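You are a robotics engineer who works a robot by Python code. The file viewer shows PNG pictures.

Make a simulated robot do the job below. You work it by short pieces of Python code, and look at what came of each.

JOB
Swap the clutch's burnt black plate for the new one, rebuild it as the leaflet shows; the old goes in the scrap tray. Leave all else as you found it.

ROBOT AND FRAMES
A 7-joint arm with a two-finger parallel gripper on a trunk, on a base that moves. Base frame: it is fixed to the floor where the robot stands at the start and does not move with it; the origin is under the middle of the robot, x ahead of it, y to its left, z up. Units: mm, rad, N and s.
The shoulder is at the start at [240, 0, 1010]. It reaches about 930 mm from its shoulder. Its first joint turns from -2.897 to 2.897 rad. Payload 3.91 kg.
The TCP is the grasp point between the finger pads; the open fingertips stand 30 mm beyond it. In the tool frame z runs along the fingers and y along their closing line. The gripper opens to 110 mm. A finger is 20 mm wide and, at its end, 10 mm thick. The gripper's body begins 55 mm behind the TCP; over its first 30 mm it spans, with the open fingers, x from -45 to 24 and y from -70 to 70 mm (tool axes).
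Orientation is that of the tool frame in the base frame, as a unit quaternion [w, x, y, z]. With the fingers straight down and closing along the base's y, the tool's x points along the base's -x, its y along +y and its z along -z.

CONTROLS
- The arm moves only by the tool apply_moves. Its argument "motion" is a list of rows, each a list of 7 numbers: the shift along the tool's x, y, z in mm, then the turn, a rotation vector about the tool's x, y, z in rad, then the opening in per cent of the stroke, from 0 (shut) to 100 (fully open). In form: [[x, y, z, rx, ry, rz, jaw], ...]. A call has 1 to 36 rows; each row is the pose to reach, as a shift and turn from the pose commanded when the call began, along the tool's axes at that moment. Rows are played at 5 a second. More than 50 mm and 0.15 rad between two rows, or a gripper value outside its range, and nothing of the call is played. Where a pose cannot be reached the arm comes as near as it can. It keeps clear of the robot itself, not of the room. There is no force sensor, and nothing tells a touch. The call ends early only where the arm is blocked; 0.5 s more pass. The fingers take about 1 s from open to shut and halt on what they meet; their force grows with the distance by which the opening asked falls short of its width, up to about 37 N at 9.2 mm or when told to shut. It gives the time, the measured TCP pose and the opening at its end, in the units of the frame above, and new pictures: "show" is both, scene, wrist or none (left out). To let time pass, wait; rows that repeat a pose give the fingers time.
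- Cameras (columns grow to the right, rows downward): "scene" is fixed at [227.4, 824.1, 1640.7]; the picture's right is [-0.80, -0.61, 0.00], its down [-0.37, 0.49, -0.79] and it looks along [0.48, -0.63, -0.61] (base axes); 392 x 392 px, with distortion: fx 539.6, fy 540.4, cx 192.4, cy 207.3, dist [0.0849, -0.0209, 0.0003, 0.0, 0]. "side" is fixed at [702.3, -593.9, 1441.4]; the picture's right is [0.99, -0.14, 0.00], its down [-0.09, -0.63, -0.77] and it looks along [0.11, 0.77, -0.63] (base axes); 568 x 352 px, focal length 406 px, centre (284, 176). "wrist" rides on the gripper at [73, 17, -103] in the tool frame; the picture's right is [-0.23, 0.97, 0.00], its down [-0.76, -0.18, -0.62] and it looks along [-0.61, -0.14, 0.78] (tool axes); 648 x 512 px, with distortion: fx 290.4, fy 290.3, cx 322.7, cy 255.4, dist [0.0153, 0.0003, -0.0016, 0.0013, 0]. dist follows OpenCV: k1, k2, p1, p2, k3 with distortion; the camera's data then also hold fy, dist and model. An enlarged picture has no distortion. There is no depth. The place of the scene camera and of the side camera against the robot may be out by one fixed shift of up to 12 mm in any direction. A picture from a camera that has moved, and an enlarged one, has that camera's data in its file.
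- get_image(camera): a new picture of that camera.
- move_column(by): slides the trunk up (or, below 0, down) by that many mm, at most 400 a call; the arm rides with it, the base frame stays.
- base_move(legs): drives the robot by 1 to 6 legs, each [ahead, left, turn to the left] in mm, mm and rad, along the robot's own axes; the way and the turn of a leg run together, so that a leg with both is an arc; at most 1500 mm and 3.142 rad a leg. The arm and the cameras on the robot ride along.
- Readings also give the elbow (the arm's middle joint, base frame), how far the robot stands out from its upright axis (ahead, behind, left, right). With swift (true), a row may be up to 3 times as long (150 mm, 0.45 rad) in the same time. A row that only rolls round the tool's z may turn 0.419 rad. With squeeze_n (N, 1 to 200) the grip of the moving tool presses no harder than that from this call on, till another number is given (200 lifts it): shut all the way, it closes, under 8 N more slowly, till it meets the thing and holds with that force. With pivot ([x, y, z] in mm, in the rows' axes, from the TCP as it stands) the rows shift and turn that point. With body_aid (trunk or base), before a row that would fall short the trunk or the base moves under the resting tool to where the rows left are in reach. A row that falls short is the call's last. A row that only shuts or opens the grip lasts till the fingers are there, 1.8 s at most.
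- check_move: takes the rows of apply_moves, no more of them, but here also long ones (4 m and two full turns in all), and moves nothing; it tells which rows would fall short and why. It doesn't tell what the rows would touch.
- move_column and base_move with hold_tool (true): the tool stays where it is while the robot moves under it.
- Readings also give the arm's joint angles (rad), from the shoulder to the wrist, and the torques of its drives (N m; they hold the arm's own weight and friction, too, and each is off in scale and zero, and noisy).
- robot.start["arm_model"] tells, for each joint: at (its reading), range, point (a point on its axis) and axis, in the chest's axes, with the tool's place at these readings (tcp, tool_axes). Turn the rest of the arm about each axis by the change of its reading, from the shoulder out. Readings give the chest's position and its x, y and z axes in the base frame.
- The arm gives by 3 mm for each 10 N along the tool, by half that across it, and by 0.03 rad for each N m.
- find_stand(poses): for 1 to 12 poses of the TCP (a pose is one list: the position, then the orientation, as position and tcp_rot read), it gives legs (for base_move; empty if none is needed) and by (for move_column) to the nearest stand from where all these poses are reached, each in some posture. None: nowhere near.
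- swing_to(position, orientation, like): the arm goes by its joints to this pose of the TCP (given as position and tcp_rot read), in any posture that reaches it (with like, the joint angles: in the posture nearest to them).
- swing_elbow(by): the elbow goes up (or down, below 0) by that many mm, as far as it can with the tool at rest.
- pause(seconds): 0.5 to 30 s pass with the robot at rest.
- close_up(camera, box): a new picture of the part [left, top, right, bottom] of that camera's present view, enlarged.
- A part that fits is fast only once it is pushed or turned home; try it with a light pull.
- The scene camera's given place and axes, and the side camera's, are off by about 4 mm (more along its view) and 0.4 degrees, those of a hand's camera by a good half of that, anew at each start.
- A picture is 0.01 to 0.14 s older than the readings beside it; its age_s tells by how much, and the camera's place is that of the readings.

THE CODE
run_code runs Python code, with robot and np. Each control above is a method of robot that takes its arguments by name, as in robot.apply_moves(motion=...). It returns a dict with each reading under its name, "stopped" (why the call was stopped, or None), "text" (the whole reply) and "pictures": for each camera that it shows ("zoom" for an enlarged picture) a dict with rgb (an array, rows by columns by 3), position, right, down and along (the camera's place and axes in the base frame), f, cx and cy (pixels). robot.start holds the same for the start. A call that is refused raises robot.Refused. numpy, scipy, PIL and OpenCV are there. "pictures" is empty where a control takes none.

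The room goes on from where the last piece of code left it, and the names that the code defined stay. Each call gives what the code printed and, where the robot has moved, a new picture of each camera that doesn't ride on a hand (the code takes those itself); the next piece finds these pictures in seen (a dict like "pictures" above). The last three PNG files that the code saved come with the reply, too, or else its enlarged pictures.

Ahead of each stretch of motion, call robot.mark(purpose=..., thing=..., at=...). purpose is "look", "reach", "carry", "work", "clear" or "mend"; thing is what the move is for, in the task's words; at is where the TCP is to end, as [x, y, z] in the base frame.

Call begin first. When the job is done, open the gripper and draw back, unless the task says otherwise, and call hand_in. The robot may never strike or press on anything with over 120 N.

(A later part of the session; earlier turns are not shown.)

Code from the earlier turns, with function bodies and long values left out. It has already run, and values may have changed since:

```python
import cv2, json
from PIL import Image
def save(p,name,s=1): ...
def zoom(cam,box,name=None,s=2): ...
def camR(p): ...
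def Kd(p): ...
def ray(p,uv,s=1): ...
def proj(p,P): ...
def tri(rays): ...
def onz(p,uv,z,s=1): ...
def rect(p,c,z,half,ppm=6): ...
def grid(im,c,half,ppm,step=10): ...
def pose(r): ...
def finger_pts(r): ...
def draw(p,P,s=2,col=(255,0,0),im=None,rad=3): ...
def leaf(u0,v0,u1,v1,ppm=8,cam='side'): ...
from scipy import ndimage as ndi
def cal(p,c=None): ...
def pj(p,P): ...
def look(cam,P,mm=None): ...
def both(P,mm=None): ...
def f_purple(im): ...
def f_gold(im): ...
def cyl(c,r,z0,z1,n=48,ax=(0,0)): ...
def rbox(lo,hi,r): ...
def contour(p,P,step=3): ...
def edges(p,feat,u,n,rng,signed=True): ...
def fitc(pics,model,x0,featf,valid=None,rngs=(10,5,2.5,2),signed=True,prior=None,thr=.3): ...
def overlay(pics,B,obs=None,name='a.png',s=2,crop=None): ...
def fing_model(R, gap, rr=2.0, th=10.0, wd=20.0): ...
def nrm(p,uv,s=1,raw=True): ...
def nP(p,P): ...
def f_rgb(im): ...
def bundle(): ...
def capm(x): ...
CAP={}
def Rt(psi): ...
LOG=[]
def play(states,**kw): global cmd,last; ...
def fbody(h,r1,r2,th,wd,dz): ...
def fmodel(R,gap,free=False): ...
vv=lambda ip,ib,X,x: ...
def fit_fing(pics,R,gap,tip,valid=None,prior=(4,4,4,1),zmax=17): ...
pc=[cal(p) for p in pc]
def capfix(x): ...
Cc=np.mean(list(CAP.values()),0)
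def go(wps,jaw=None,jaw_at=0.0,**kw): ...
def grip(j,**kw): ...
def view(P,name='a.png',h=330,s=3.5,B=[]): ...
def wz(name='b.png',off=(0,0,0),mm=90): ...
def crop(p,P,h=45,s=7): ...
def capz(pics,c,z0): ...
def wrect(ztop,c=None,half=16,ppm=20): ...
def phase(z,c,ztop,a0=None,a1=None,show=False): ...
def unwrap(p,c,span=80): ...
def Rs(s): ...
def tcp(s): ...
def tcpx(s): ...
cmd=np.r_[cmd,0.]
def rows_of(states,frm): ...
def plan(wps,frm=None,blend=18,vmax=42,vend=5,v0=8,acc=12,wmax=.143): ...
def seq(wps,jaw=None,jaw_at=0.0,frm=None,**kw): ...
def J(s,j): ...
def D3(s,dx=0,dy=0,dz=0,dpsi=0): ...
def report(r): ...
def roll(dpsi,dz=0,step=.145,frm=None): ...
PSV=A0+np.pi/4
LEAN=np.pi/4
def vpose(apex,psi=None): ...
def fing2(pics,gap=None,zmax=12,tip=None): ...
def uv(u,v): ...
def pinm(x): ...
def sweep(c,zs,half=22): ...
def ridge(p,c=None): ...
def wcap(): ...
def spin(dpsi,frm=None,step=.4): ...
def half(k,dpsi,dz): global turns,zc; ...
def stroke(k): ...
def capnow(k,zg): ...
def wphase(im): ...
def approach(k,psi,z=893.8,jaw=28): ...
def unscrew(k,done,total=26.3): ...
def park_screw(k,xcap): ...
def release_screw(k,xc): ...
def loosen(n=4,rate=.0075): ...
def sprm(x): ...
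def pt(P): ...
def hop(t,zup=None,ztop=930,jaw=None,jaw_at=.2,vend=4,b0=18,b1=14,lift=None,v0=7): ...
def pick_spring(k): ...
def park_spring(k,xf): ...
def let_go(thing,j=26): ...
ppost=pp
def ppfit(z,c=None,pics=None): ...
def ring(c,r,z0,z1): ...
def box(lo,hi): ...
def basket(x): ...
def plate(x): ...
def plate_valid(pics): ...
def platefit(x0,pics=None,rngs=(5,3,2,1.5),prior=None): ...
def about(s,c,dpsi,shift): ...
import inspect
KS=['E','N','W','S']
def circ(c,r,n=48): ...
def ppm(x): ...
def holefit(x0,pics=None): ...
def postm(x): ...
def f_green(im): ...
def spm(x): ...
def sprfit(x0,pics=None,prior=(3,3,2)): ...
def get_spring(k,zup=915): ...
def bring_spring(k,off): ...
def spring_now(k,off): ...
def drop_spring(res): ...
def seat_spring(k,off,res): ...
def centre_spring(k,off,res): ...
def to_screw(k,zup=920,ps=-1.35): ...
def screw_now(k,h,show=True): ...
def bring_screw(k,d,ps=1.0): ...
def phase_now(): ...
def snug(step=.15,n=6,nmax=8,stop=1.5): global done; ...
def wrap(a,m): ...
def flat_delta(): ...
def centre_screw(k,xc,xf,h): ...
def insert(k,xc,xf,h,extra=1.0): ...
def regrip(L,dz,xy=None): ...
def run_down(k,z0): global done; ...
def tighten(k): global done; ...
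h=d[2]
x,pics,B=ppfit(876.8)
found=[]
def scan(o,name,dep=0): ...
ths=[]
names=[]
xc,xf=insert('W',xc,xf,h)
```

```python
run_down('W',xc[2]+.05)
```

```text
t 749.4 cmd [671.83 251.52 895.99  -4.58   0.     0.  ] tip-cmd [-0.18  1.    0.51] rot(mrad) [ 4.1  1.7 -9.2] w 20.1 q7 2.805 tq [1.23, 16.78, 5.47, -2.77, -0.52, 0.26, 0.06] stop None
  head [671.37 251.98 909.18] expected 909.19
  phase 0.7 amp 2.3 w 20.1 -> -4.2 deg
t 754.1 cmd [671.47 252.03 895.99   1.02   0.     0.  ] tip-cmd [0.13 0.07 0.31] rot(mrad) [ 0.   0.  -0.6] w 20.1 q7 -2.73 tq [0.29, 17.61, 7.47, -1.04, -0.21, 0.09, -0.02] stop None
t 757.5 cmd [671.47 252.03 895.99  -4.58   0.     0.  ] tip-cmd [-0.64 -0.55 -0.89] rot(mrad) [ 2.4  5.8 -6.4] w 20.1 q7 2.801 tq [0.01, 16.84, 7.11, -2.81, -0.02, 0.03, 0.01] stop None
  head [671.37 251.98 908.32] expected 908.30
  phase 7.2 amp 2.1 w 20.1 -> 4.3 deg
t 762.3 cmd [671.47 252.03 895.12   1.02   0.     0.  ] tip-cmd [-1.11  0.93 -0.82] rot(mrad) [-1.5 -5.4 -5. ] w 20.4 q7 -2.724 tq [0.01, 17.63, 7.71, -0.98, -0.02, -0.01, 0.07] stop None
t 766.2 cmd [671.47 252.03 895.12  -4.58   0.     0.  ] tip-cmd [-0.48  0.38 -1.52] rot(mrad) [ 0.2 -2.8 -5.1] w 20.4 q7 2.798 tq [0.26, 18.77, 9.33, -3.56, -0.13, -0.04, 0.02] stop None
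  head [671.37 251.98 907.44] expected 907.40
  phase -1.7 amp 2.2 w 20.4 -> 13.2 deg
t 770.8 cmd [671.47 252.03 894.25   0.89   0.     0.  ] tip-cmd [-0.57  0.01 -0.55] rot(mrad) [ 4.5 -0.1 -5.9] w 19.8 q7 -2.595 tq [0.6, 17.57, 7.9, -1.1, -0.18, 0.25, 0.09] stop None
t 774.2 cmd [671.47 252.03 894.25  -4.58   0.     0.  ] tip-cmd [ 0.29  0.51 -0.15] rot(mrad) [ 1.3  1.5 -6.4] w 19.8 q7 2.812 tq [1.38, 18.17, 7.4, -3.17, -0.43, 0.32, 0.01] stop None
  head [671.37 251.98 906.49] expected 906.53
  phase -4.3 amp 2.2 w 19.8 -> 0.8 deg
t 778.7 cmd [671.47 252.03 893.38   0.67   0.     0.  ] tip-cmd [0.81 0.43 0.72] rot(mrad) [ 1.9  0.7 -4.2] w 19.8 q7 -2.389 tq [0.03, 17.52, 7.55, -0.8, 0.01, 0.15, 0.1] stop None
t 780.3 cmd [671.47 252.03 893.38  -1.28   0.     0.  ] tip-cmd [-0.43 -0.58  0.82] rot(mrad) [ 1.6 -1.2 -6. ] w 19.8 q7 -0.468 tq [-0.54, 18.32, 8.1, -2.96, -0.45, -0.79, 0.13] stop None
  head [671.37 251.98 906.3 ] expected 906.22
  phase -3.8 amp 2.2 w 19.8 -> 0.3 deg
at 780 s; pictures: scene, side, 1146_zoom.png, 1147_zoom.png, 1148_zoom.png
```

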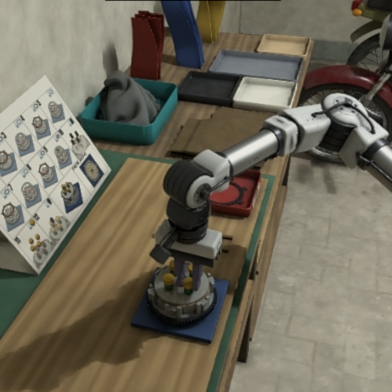

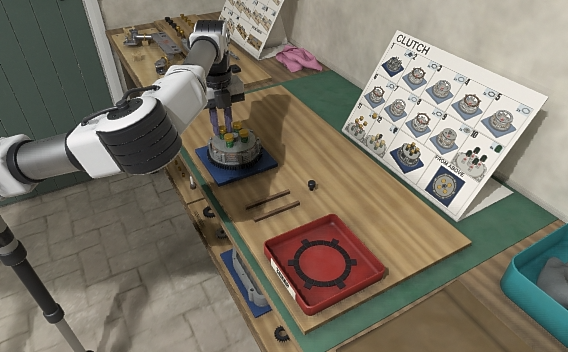

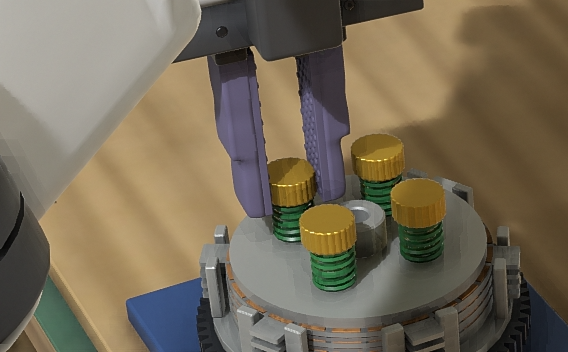

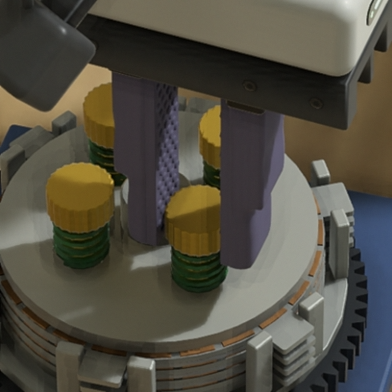

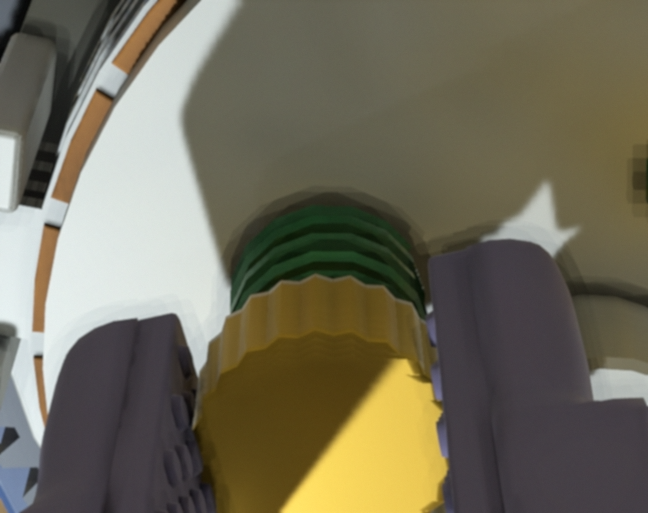

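```python
tighten('W')
```

```text
t 787.0 cmd [671.47 252.03 893.38  -2.72   0.     0.  ] tip-cmd [-0.91 -0.3   0.62] rot(mrad) [-2.4  1.5  3.2] w 19.8 q7 0.951 tq [-0.71, 18.71, 8.97, -3.85, -0.47, -0.81, 0.12] stop None
  done 25.73 slip 0.3
t 788.9 cmd [671.47 252.03 893.38  -2.88   0.     0.  ] tip-cmd [-1.04 -0.31  0.62] rot(mrad) [-2.8  5.7  5. ] w 19.8 q7 1.112 tq [1.18, 18.44, 8.32, -4.18, -1.02, -0.38, 0.2] stop None
  done 25.89 slip 0.5 amp 2.0 j7 0.20
t 790.5 cmd [671.47 252.03 893.38  -3.04   0.     0.  ] tip-cmd [-1.03 -0.07  0.62] rot(mrad) [1.9 2.1 6.2] w 19.8 q7 1.267 tq [0.71, 18.25, 8.32, -3.39, -0.12, -0.19, 0.2] stop None
  done 26.04 slip 0.2 amp 2.1 j7 0.20
t 792.1 cmd [671.47 252.03 893.38  -3.2    0.     0.  ] tip-cmd [-0.99 -0.12  0.62] rot(mrad) [0.1 4.  2.2] w 19.8 q7 1.442 tq [0.03, 18.54, 8.36, -3.18, -0.02, -0.24, 0.19] stop None
  done 26.20 slip 0.4 amp 2.0 j7 0.19
t 793.7 cmd [671.47 252.03 893.38  -3.36   0.     0.  ] tip-cmd [-1.53  0.62 -0.98] rot(mrad) [-1.8  2.2 -0.2] w 19.8 q7 1.599 tq [-0.17, 18.11, 7.76, -2.46, -0.15, 0.04, 0.25] stop None
  done 26.35 slip 0.3 amp 2.0 j7 0.25
t 795.3 cmd [671.47 252.03 893.38  -3.52   0.     0.  ] tip-cmd [-1.45  0.67 -0.98] rot(mrad) [-3.5  2.7  3.9] w 19.8 q7 1.749 tq [0.34, 18.4, 8.53, -2.6, -0.13, -0.41, 0.25] stop None
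  done 26.51 slip 0.2 amp 2.0 j7 0.25
t 796.9 cmd [671.47 252.03 893.38  -3.68   0.     0.  ] tip-cmd [-1.48  0.8  -0.98] rot(mrad) [1.1 3.9 7.6] w 19.8 q7 1.901 tq [0.37, 17.86, 7.95, -2.41, -0.15, -0.27, 0.29] stop None
  done 26.66 slip 0.4 amp 2.1 j7 0.29
t 798.5 cmd [671.47 252.03 893.38  -3.84   0.     0.  ] tip-cmd [-1.36  0.87 -0.98] rot(mrad) [ 3.3  3.1 10.6] w 19.8 q7 2.073 tq [0.76, 18.67, 8.03, -2.23, -0.1, -0.17, 0.3] stop None
  done 26.82 slip 0.1 amp 2.2 j7 0.30
t 800.2 cmd [671.47 252.03 893.38  -4.     0.     0.  ] tip-cmd [-1.28  0.87 -0.98] rot(mrad) [-3.5 -2.8  4.6] w 20.2 q7 2.236 tq [-0.73, 18.36, 8.13, -3.0, -0.01, 0.02, 0.31] stop None
  done 26.97 slip 0.7 amp 2.3 j7 0.31
t 801.8 cmd [671.47 252.03 893.38  -4.16   0.     0.  ] tip-cmd [-1.25  0.89 -0.98] rot(mrad) [-2.7 -0.8  8.9] w 20.2 q7 2.384 tq [-0.15, 17.97, 8.03, -2.5, -0.18, -0.22, 0.28] stop None
  done 27.12 slip 0.1 amp 2.3 j7 0.28
t 803.5 cmd [671.47 252.03 893.38  -4.32   0.     0.  ] tip-cmd [-1.3   0.92 -0.98] rot(mrad) [-1.7  1.1 10. ] w 20.2 q7 2.541 tq [1.97, 18.41, 7.08, -3.93, -0.29, 0.33, 0.37] stop None
  done 27.28 slip 0.4 amp 2.2 j7 0.37
t 805.2 cmd [671.47 252.03 893.38  -4.48   0.     0.  ] tip-cmd [-1.17  0.97 -0.98] rot(mrad) [0. 0. 8.] w 20.2 q7 2.697 tq [1.0, 17.06, 8.41, -3.22, -0.09, -0.11, 0.41] stop None
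  done 27.42 slip 0.9 amp 2.3 j7 0.41
head [671.37 251.98 905.84]
at 805 s; pictures: scene, side, a.png
```

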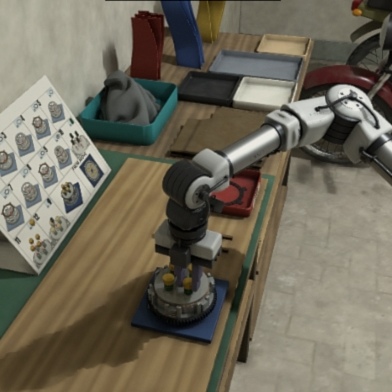

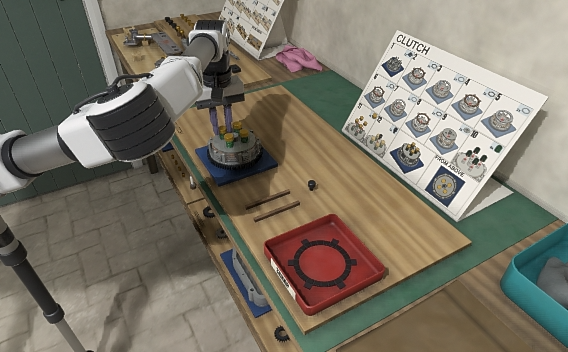

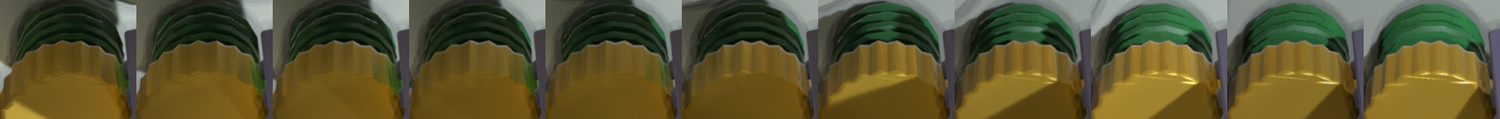

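```python
snug(step=.16,n=8,nmax=1,stop=4)
for k in 'WSNE': print(k,capnow(k,906.0)[0],'orig',CAP[k][2])
x,pics,B=ppfit(876.1); overlay(pics,B,None,'b.png',1.6)
```

```text
t 807.5 cmd [671.47 252.03 893.38  -4.64   0.     0.  ] tip-cmd [-1.07  0.97 -0.98] rot(mrad) [0.  0.  2.1] w 20.2 q7 2.852 tq [0.41, 19.09, 8.5, -3.81, -0.37, 0.12, 0.38] stop None
  done 27.57 slip 0.6 amp 2.4 j7 0.38
W [671.37 251.98 905.78] orig 906.1610165111338
S [685.58 215.36 906.14] orig 906.3454283017115
N [708.2  266.41 905.87] orig 906.1657786070667
E [722.43 229.92 905.92] orig 906.3182137159077
plate [697.18 241.31 876.01   0.16  -0.07] e 0.25
at 808 s; pictures: scene, side, a.png, b.png
```

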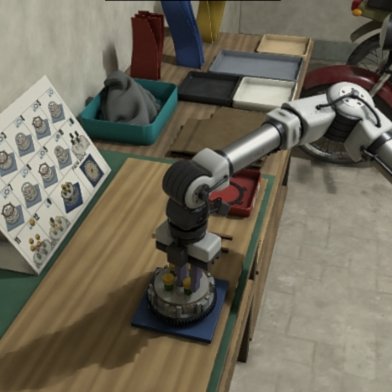

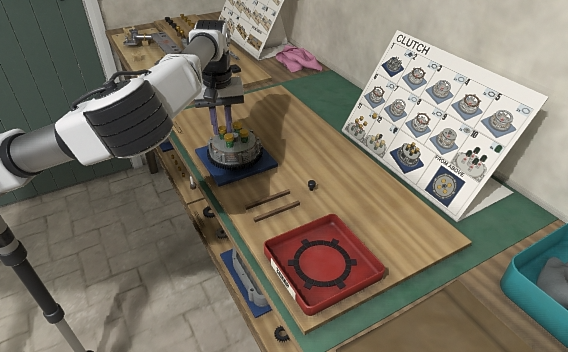

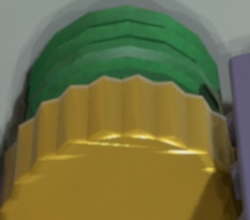

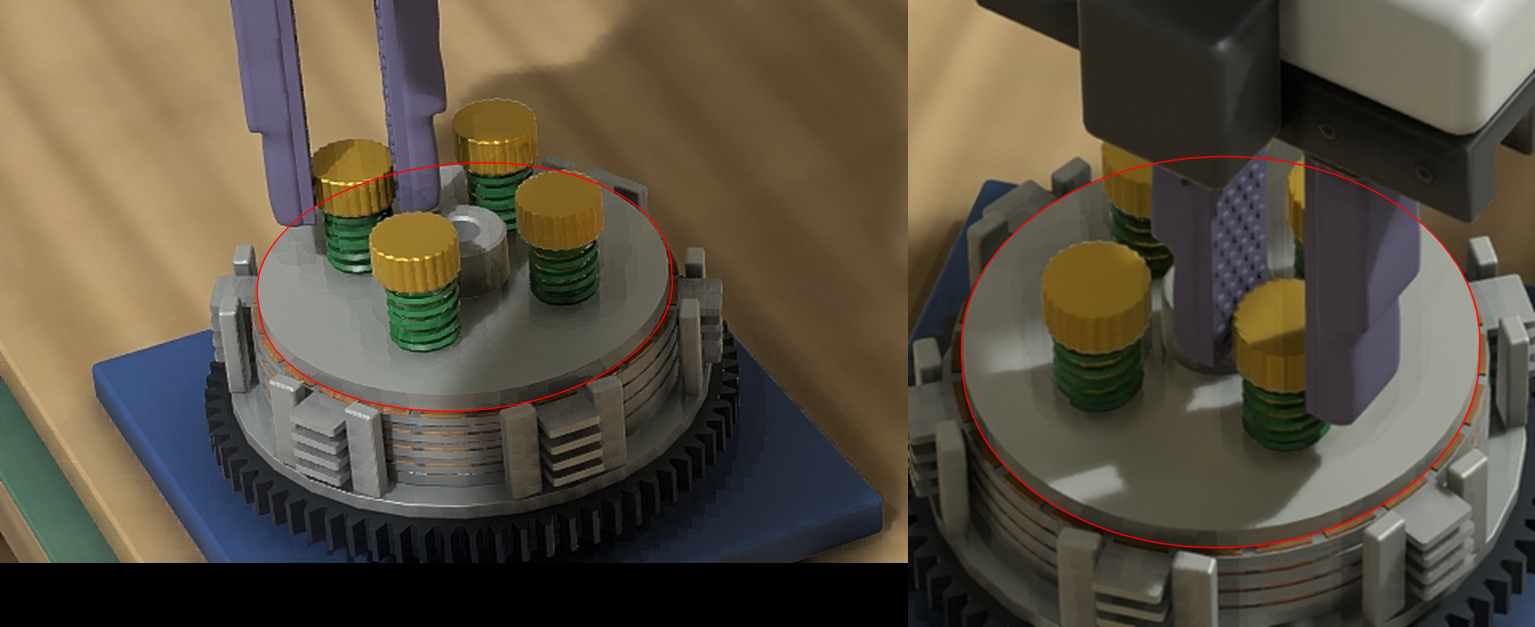

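```python
let_go('gold spring screw',27.5)
t=[*(CAP['S'][:2]+[.05,.2]),893.8,-2.37]
robot.mark(purpose='reach',thing='first gold spring screw, to snug it up',at=tcp(t))
st=seq([[*cmd[:2],915,cmd[3]+.35],[*t[:2],915,t[3]-.25],t],blend=[6,6],vend=12,v0=12)
print(np.array(st))
play(st+[J(st[-1],0)])
flat_delta()
pp=both(cmd[:3]); xf,obs,B=fing2(pp); overlay(pp,B,None,'a.png',3,(cmd[:3],300))
```

```text
t 809.0 cmd [671.47 252.03 893.38  -4.64  27.5    0.  ] tip-cmd [-1.01  0.93 -1.08] rot(mrad) [-1.5  1.4 -6.4] w 27.5 q7 2.859 tq [-0.29, 16.78, 6.97, -2.35, -0.06, -0.03, 0.13] stop None
[[671.47 252.03 897.05  -4.58  27.5    0.  ]
 [671.47 252.03 903.14  -4.49  27.5    0.  ]
 [671.54 251.85 910.91  -4.35  27.5    0.  ]
 [672.28 249.93 914.09  -4.21  27.5    0.  ]
 [673.35 247.19 914.96  -4.07  27.5    0.  ]
 [674.53 244.15 915.    -3.93  27.5    0.  ]
 [675.71 241.11 915.    -3.79  27.5    0.  ]
 [676.89 238.06 915.    -3.65  27.5    0.  ]
 [678.08 235.01 915.    -3.51  27.5    0.  ]
 [679.26 231.97 915.    -3.37  27.5    0.  ]
 [680.44 228.92 915.    -3.23  27.5    0.  ]
 [681.62 225.87 915.    -3.09  27.5    0.  ]
 [682.81 222.83 915.    -2.95  27.5    0.  ]
 [683.98 219.81 914.89  -2.81  27.5    0.  ]
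 [684.95 217.3  913.82  -2.69  27.5    0.  ]
 [685.57 215.71 910.8   -2.58  27.5    0.  ]
 [685.63 215.56 903.89  -2.49  27.5    0.  ]
 [685.63 215.56 898.02  -2.42  27.5    0.  ]
 [685.63 215.56 893.8   -2.37  27.5    0.  ]]
t 813.9 cmd [685.63 215.56 893.8   -2.37   0.     0.  ] tip-cmd [-0.38  0.17 -0.7 ] rot(mrad) [ 0.8 -1.9 -2.8] w 20.0 q7 0.578 tq [-1.9, 17.05, 7.67, -0.3, 0.47, -0.27, 0.04] stop None
  phase -4.7 amp 2.3 w 20.0 -> 1.2 deg
fingers [685.58 215.33 893.58   0.37] off [-0.06 -0.23 -0.22] e 0.24
at 814 s; pictures: scene, side, a.png
```

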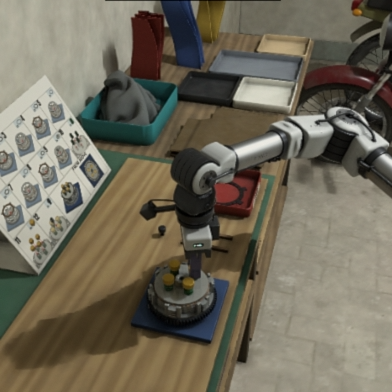

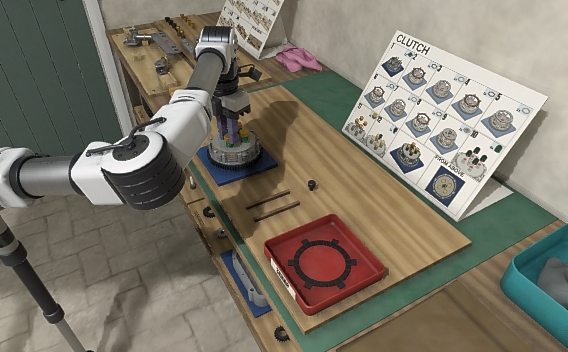

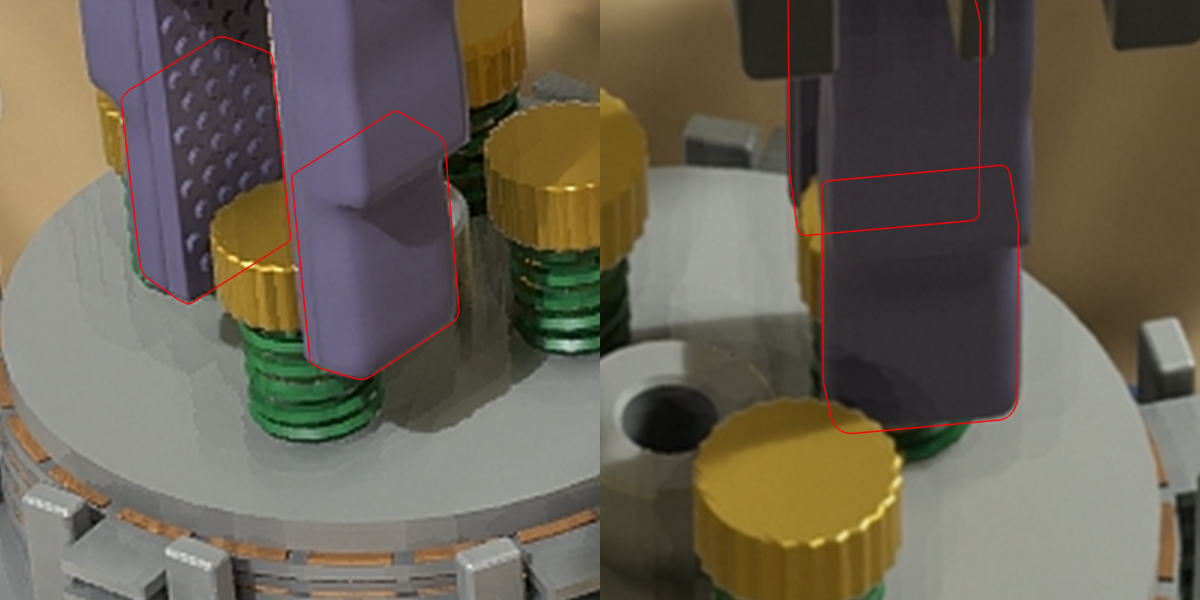

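```python
robot.mark(purpose='work',thing='snug up the first gold spring screw',at=tcp(cmd))
done=26.16
snug(step=.2,n=6,nmax=3,stop=4)
```

```text
t 815.5 cmd [685.63 215.56 893.8   -2.57   0.     0.  ] tip-cmd [-0.16  0.5  -0.9 ] rot(mrad) [-1.4 -2.5  6.2] w 20.4 q7 0.771 tq [-1.07, 16.62, 7.49, -0.14, 0.57, -0.34, 0.34] stop None
  done 26.18 slip 10.1 amp 2.1 j7 0.34
at 815 s; pictures: scene, side, a.png
```

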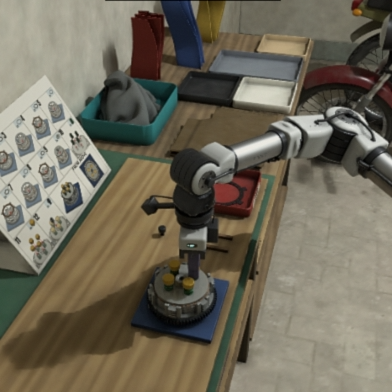

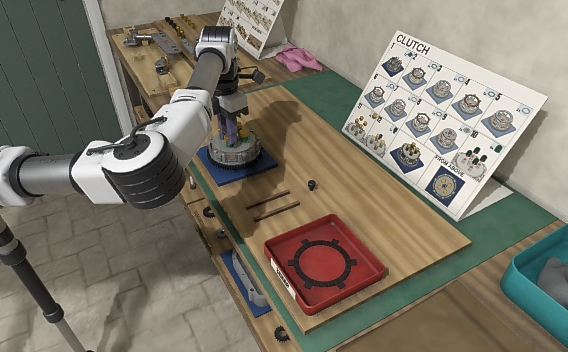

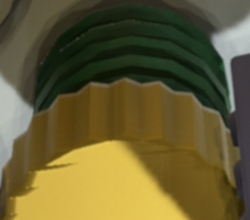

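```python
let_go('gold spring screw',27.5)
t=[*(CAP['W'][:2]+[.1,0]),893.6,-2.452]
robot.mark(purpose='reach',thing='last gold spring screw, to finish tightening',at=tcp(t))
st=seq([[*cmd[:2],916,cmd[3]],[*t[:2],916,t[3]],t],blend=[7,7],vend=4,v0=7,vmax=16)
print(np.array(st))
play(st+[J(st[-1],0)])
flat_delta()
robot.mark(purpose='work',thing='finish tightening the last gold spring screw',at=tcp(cmd))
done=27.57
snug(step=.13,n=7,nmax=7,stop=4)
```

```text
t 816.3 cmd [685.63 215.56 893.8   -2.57  27.5    0.  ] tip-cmd [-0.21 -0.11 -1.9 ] rot(mrad) [-1.9 -0.6 -2.1] w 27.5 q7 0.78 tq [-0.24, 18.11, 7.31, -0.86, -0.01, -0.07, 0.1] stop None
[[685.63 215.56 906.05  -2.57  27.5    0.  ]
 [682.61 223.32 916.    -2.54  27.5    0.  ]
 [676.95 237.88 916.    -2.5   27.5    0.  ]
 [671.73 251.29 912.76  -2.45  27.5    0.  ]
 [671.47 251.98 900.37  -2.45  27.5    0.  ]
 [671.47 251.98 893.6   -2.45  27.5    0.  ]]
t 818.4 cmd [671.47 251.98 893.6   -2.45   0.     0.  ] tip-cmd [-1.37  0.73  0.3 ] rot(mrad) [-3.1 -3.2 -8.8] w 20.4 q7 0.738 tq [-1.54, 17.18, 8.04, -0.7, 0.36, -0.43, 0.05] stop None
  phase -4.7 amp 2.1 w 20.4 -> -13.8 deg
t 820.0 cmd [671.47 251.98 893.6   -2.58   0.     0.  ] tip-cmd [-1.24  1.    0.2 ] rot(mrad) [-0.8 -4.4 16.2] w 20.4 q7 0.843 tq [-0.47, 16.9, 6.16, -1.13, 0.23, -0.19, 0.38] stop None
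  done 27.63 slip 3.9 amp 2.0 j7 0.38
t 821.5 cmd [671.47 251.98 893.6   -2.71   0.     0.  ] tip-cmd [-1.41  1.02  0.1 ] rot(mrad) [ 3.2 -5.4 16.2] w 20.4 q7 0.97 tq [-0.12, 16.67, 6.23, -0.62, 0.01, -0.2, 0.42] stop None
  done 27.74 slip 1.5 amp 2.1 j7 0.42
t 823.1 cmd [671.47 251.98 893.6   -2.84   0.     0.  ] tip-cmd [-1.52  1.09  0.1 ] rot(mrad) [ 2.3 -1.7  5.7] w 20.3 q7 1.108 tq [1.62, 18.39, 6.9, -2.42, -0.39, 0.31, 0.35] stop None
  done 27.74 slip 7.2 amp 2.0 j7 0.35
at 823 s; pictures: scene, side, a.png
```

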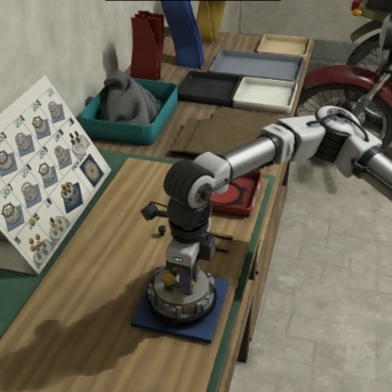

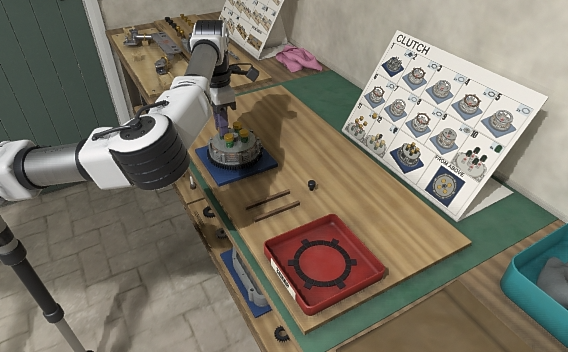

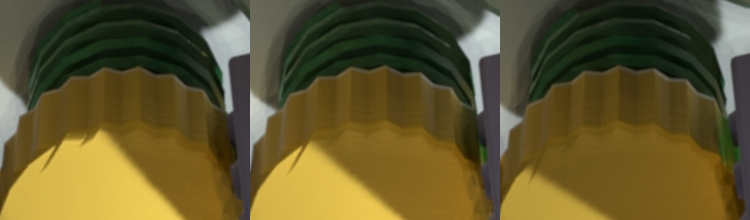

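```python
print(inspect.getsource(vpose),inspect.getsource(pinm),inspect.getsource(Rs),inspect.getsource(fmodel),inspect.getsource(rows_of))
for i in range(11,19): c,r=LOG[i]; print(i,c,r['position'],r['gripper_width'],r['joint angles'],r['joint torques'])
pp=both(np.array([865.8,99.5,830]))
def pin2(x): return [cyl(x[:3],8.95,-9.6,-.6,n=48)]
def pinfit(x0,pics=None,prior=(3,3,3)):
    pics=both(np.array(x0[:3])-[0,0,5]) if pics is None else pics
    msk=[ndi.binary_dilation(ndi.gaussian_filter(f_purple(p['rgb']),1)>.09,iterations=3) for p in pics]
    def v(ip,ib,X,x):
        u=np.round(pj(pics[ip],X)).astype(int); H,W=msk[ip].shape
        return ~msk[ip][np.clip(u[:,1],0,H-1),np.clip(u[:,0],0,W-1)]
    x,obs,e=fitc(pics,pin2,x0,f_rgb,v,rngs=(4,3,2,1.5),signed=False,thr=.2,prior=prior); print('pin',x,'e %.2f'%e); return x,pics,obs
xp,pp,obs=pinfit([865.8,99.5,838.5],pp); overlay(pp,pin2(xp),obs,'a.png',5,(xp-[0,0,10],300))
x0,_,obs=pinfit([*Cc[:2],900.3],pc); overlay(pc,pin2(x0),obs,'b.png',5,(x0-[0,0,5],300))
```

```text
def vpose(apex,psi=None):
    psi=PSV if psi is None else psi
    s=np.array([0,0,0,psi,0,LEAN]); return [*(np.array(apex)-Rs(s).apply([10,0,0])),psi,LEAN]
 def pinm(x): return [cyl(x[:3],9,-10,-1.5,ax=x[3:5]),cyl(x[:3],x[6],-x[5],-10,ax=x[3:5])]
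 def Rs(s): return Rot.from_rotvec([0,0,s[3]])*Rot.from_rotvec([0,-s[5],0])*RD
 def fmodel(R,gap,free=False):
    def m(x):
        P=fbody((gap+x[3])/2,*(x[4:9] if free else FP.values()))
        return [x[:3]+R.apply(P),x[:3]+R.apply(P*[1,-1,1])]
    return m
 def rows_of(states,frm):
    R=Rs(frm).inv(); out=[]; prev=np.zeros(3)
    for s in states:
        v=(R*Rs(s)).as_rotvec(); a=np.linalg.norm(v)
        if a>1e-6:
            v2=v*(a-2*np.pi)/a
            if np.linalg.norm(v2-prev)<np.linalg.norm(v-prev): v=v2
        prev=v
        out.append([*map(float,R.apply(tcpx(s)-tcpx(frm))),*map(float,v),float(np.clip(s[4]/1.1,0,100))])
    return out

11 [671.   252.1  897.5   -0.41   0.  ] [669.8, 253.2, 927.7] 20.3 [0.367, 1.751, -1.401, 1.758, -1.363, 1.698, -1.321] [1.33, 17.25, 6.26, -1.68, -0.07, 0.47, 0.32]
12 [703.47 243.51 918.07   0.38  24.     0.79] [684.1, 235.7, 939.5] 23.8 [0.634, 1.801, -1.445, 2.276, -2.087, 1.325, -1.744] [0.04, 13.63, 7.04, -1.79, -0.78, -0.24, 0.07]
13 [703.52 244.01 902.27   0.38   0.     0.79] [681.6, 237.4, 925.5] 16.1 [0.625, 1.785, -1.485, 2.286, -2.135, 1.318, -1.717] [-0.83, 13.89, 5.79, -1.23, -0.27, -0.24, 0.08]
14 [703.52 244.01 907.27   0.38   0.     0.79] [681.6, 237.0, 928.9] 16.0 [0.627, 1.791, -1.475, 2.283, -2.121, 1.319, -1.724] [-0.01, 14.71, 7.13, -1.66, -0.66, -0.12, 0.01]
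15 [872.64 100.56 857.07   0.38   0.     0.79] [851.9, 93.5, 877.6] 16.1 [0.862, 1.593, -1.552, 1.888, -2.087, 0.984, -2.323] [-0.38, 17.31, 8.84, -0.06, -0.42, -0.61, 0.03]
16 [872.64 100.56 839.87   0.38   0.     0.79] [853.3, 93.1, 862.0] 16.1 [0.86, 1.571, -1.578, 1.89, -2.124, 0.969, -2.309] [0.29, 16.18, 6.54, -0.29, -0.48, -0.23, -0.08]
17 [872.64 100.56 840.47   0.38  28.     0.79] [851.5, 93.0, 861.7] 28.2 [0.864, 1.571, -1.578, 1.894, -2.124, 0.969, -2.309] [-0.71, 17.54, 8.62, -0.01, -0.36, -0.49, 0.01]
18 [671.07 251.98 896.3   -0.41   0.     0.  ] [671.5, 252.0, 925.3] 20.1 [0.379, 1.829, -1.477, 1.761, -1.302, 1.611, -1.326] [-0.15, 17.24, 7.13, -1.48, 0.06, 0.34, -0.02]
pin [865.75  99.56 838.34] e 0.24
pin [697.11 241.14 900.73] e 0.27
at 823 s; pictures: a.png, b.png
```

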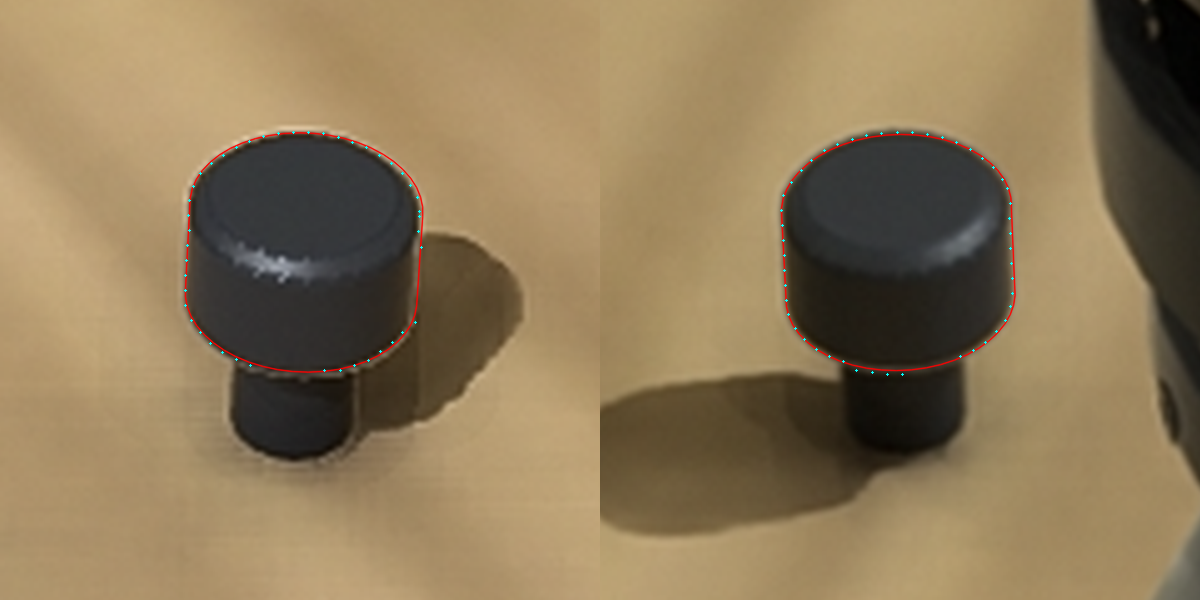

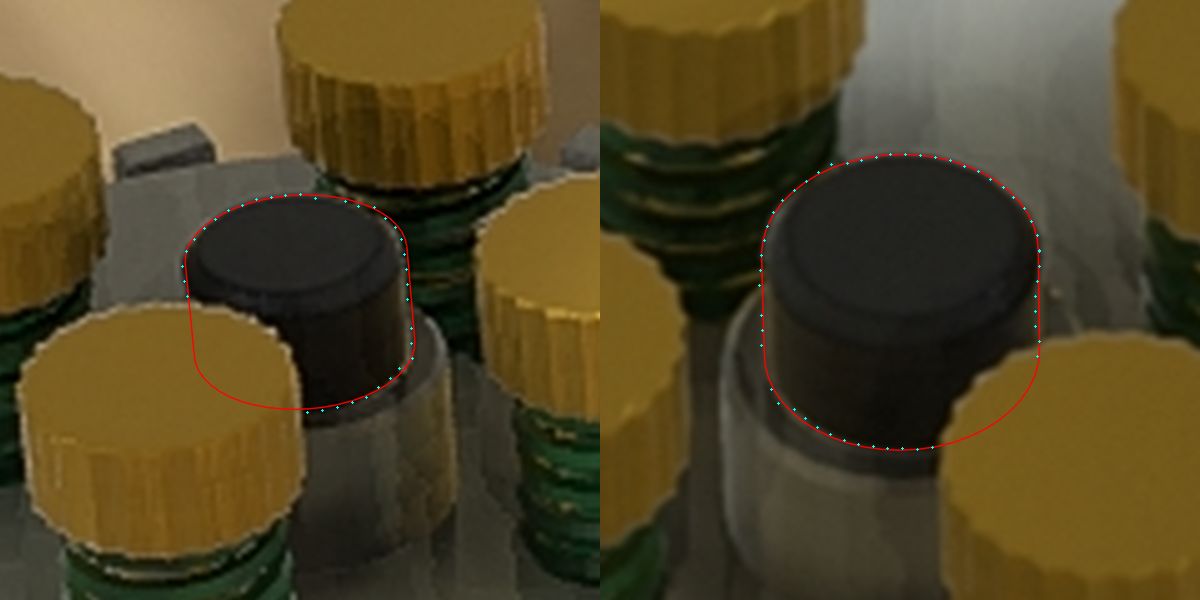

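```python
let_go('gold spring screw',27.5)
PINB=xp.copy()
t=vpose([865.9,98.6,831.0]); up=np.array(t); 
robot.mark(purpose='reach',thing='black centre pin',at=tcp([*t[:4],0,t[4]]))
p0=cmd[3]
st=seq([[*cmd[:2],928,p0+.15,0],[*(cmd[:2]*.35+.65*up[:2]),930,p0*.3+.7*PSV,.5],[*up[:2],878,PSV,LEAN],t],blend=[10,30,18],vend=3,v0=8)
print(len(st)); ck=robot.check_move(motion=rows_of(st[:36],cmd)); print(ck['text'])
```

```text
t 823.8 cmd [671.47 251.98 893.6   -2.84  27.5    0.  ] tip-cmd [-0.11 -1.47 -1.3 ] rot(mrad) [ 0.3 -2.  -6.5] w 27.5 q7 1.115 tq [-0.52, 17.08, 7.62, -0.95, 0.01, -0.02, 0.08] stop None
29
every row is in reach
at 824 s; pictures: scene, side
```

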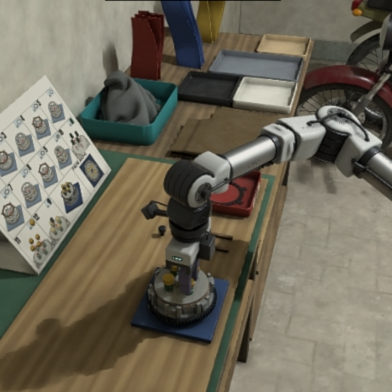

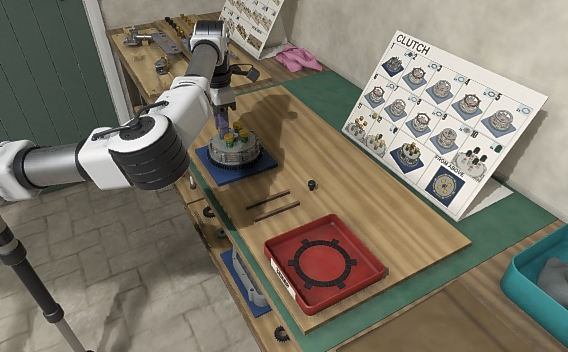

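```python
play(st)
def apex_now(show='a.png',pin0=None):
    R=Rs(cmd); c=cmd[:3]+R.apply([10,0,0]); pp=both(c); xf,obs,B=fing2(pp); ap=xf[:3]+R.apply([10,0,0])
    x,_,obs=pinfit(pin0(ap) if callable(pin0) else pin0,pp,prior=(1.5,1.5,1.5)); print('apex',ap,'pin-apex',x-ap)
    overlay(pp,B+pin2(x),obs,show,4,(c,350)); return ap,x,pp
ap,x,pp=apex_now(pin0=PINB); z=wz('c.png',mm=80)
```

```text
t 830.2 cmd [872.48 101.19 838.07   0.38  27.5    0.79] tip-cmd [ 0.71 -0.56 -0.65] rot(mrad) [ 0.6 -1.6 -3. ] w 27.5 q7 -2.232 tq [-0.92, 17.77, 8.29, -0.05, -0.4, -0.41, 0.08] stop None
fingers [871.74 101.57 837.31   0.48] off [-0.74  0.38 -0.76] e 0.23
pin [866.17  99.89 837.16] e 0.40
apex [865.16  98.98 830.24] pin-apex [1.02 0.92 6.93]
at 830 s; pictures: scene, side, a.png, c.png
```

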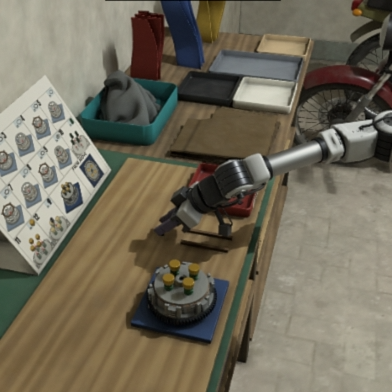

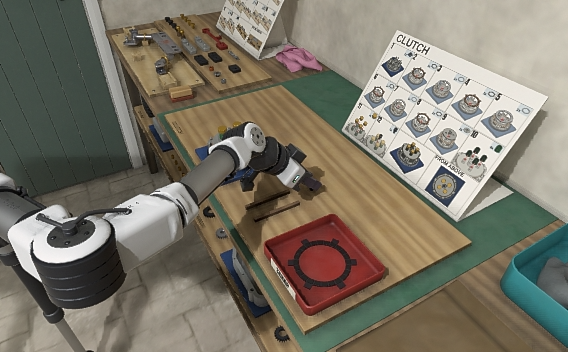

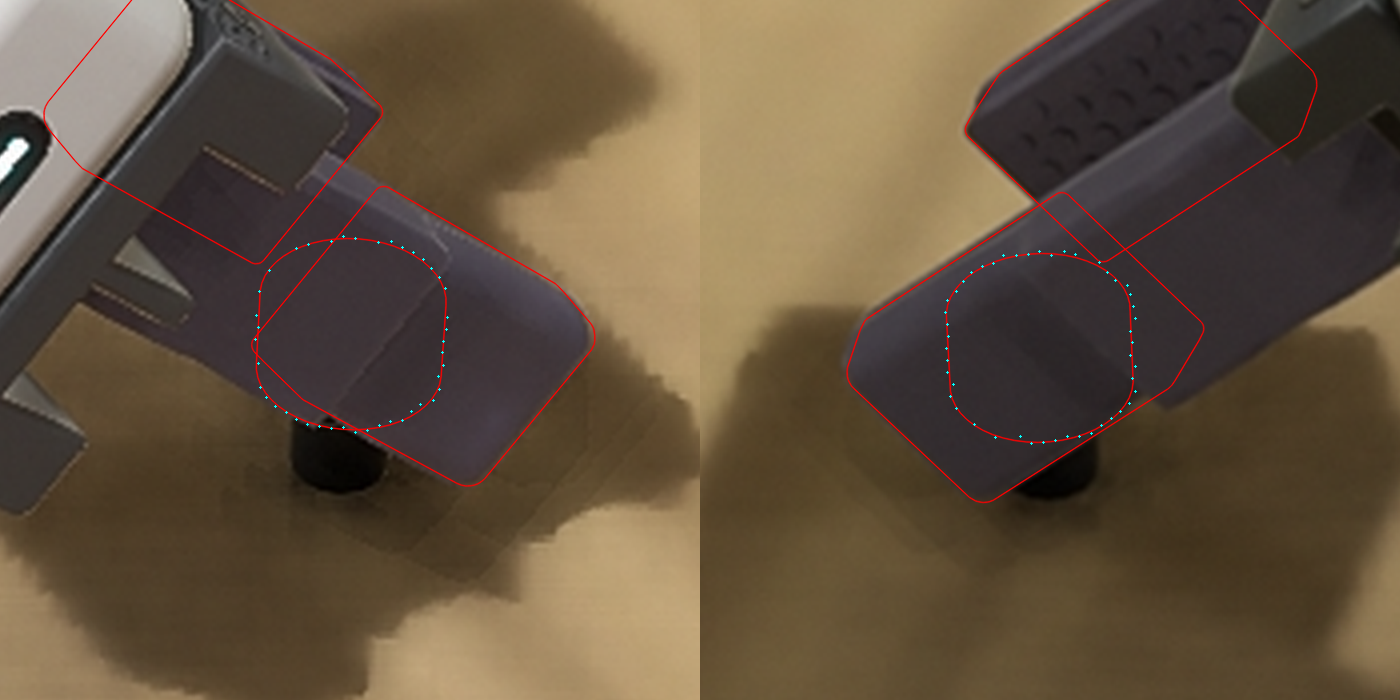

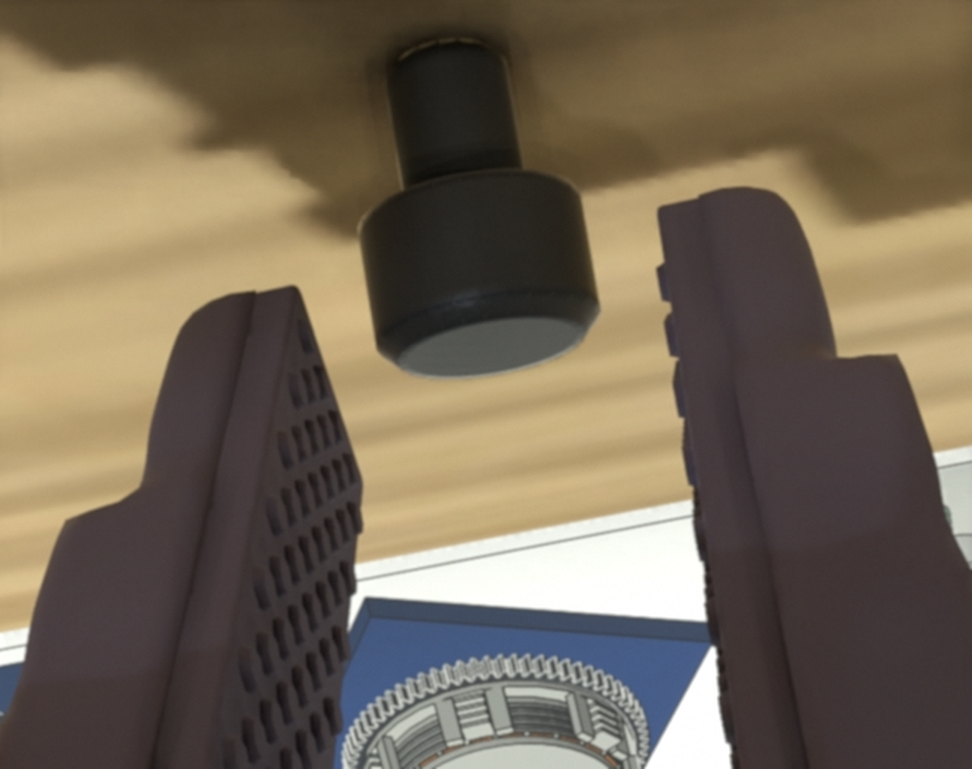

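```python
def bossm(x): return [circ(x[:3],x[3])]
zs=look('scene',np.r_[Cc[:2],889.4])
xh,obs,e=fitc([zs],bossm,[697.2,241.3,889.3,5.2],f_rgb,None,rngs=(3,2,1.5),signed=False,thr=.3,prior=[3,3,.01,3]); print('hole',xh,e)
overlay([zs],bossm(xh),obs,'b.png',6,(xh[:3],300))
xh0,obs,e=fitc([ppost[1]],bossm,[696.9,240.8,890.15,5.2],f_rgb,None,rngs=(3,2,1.5),signed=False,thr=.3,prior=[3,3,.01,3]); print('hole before',xh0,e,'plate then',[696.87,240.74])
robot.mark(purpose='reach',thing='black centre pin',at=tcp(cmd))
play([J(cmd,0)])
zpin0=wz('c.png',mm=80)
pp=both(ap); xf,obs,B=fing2(pp); ap=xf[:3]+Rs(cmd).apply([10,0,0]); print(ap)
```

```text
hole [697.25 241.26 889.3    5.16] 0.0039004398588153638
hole before [696.97 240.63 890.15   5.2 ] 0.012679505781639407 plate then [696.87, 240.74]
t 831.0 cmd [872.48 101.19 838.07   0.38   0.     0.79] tip-cmd [ 0.61 -0.3  -0.53] rot(mrad) [ 2.6 -2.  -1.9] w 16.4 q7 -2.232 tq [0.15, 17.08, 8.31, -0.27, -0.48, -0.44, 0.01] stop None
fingers [871.6  102.08 837.85   0.5 ] off [-0.88  0.89 -0.22] e 0.22
[865.02  99.49 830.78]
at 831 s; pictures: scene, side, b.png, c.png
```

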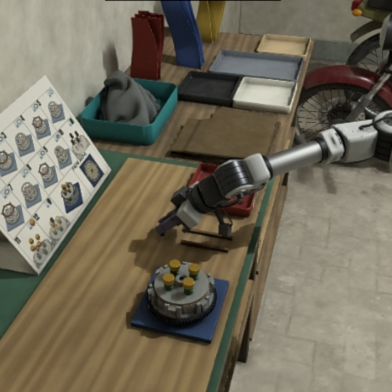

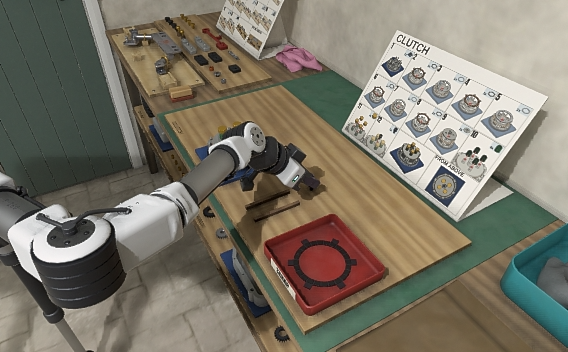

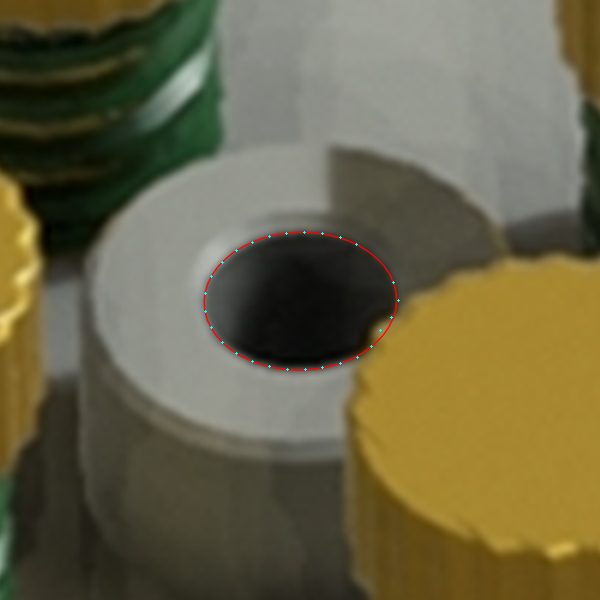

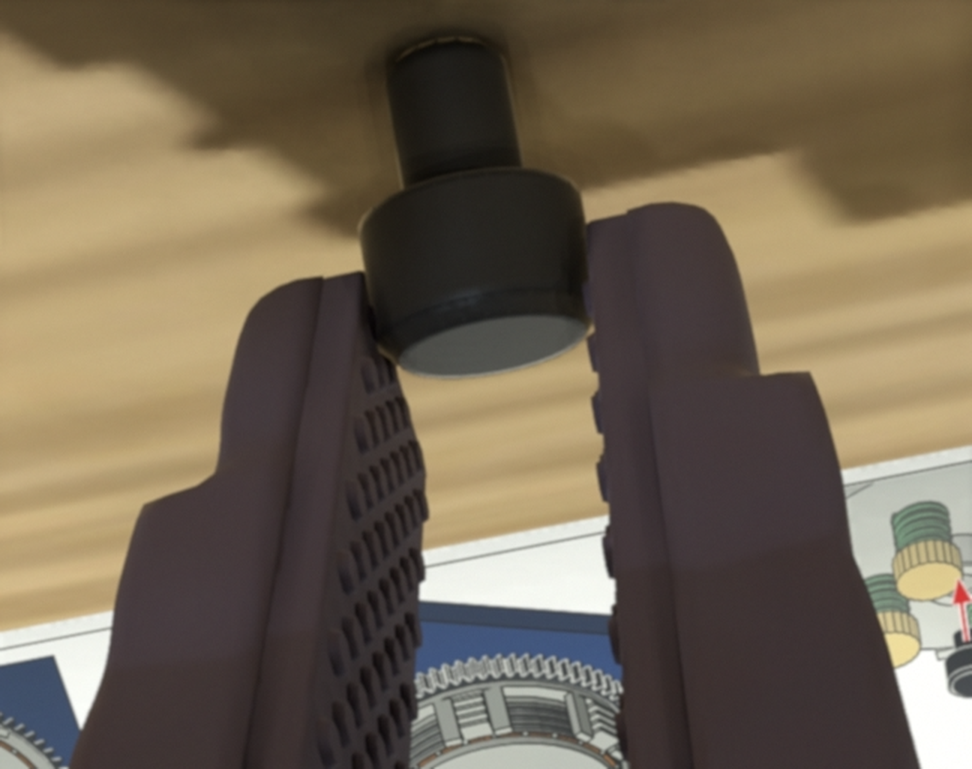

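```python
POFF=np.array([.65,.25,7.8]); HOLE=np.array([697.2,241.3])
t=vpose([*(HOLE-POFF[:2]+[.2,0]),907.0])
robot.mark(purpose='carry',thing='black centre pin',at=tcp([*t[:2],t[2]-9,t[3],0,t[4]]))
st=seq([[*cmd[:2],885,PSV,LEAN],[*(cmd[:2]*.6+.4*np.array(t[:2])),940,PSV,LEAN],[*t[:2],938,PSV,LEAN],t],blend=[22,30,10],vend=3,v0=6,acc=10)
play(st)
ap,x,pp=apex_now(pin0=lambda a:a+POFF); print('stem off hole by fingers',ap[:2]+POFF[:2]-HOLE); z=wz('c.png',mm=80)
```

```text
t 833.9 cmd [703.33 243.64 914.07   0.38   0.     0.79] tip-cmd [ 0.06  0.79 -1.15] rot(mrad) [ 0.6 -1.6 -3. ] w 16.3 q7 -1.688 tq [-0.48, 13.81, 7.3, -1.96, -0.63, -0.11, 0.06] stop None
fingers [703.84 242.92 914.28   0.82] off [ 0.51 -0.72  0.21] e 0.19
pin [697.57 240.59 914.27] e 0.43
apex [697.26 240.33 907.21] pin-apex [0.31 0.26 7.06]
stem off hole by fingers [ 0.71 -0.72]
at 834 s; pictures: scene, side, a.png, c.png
```

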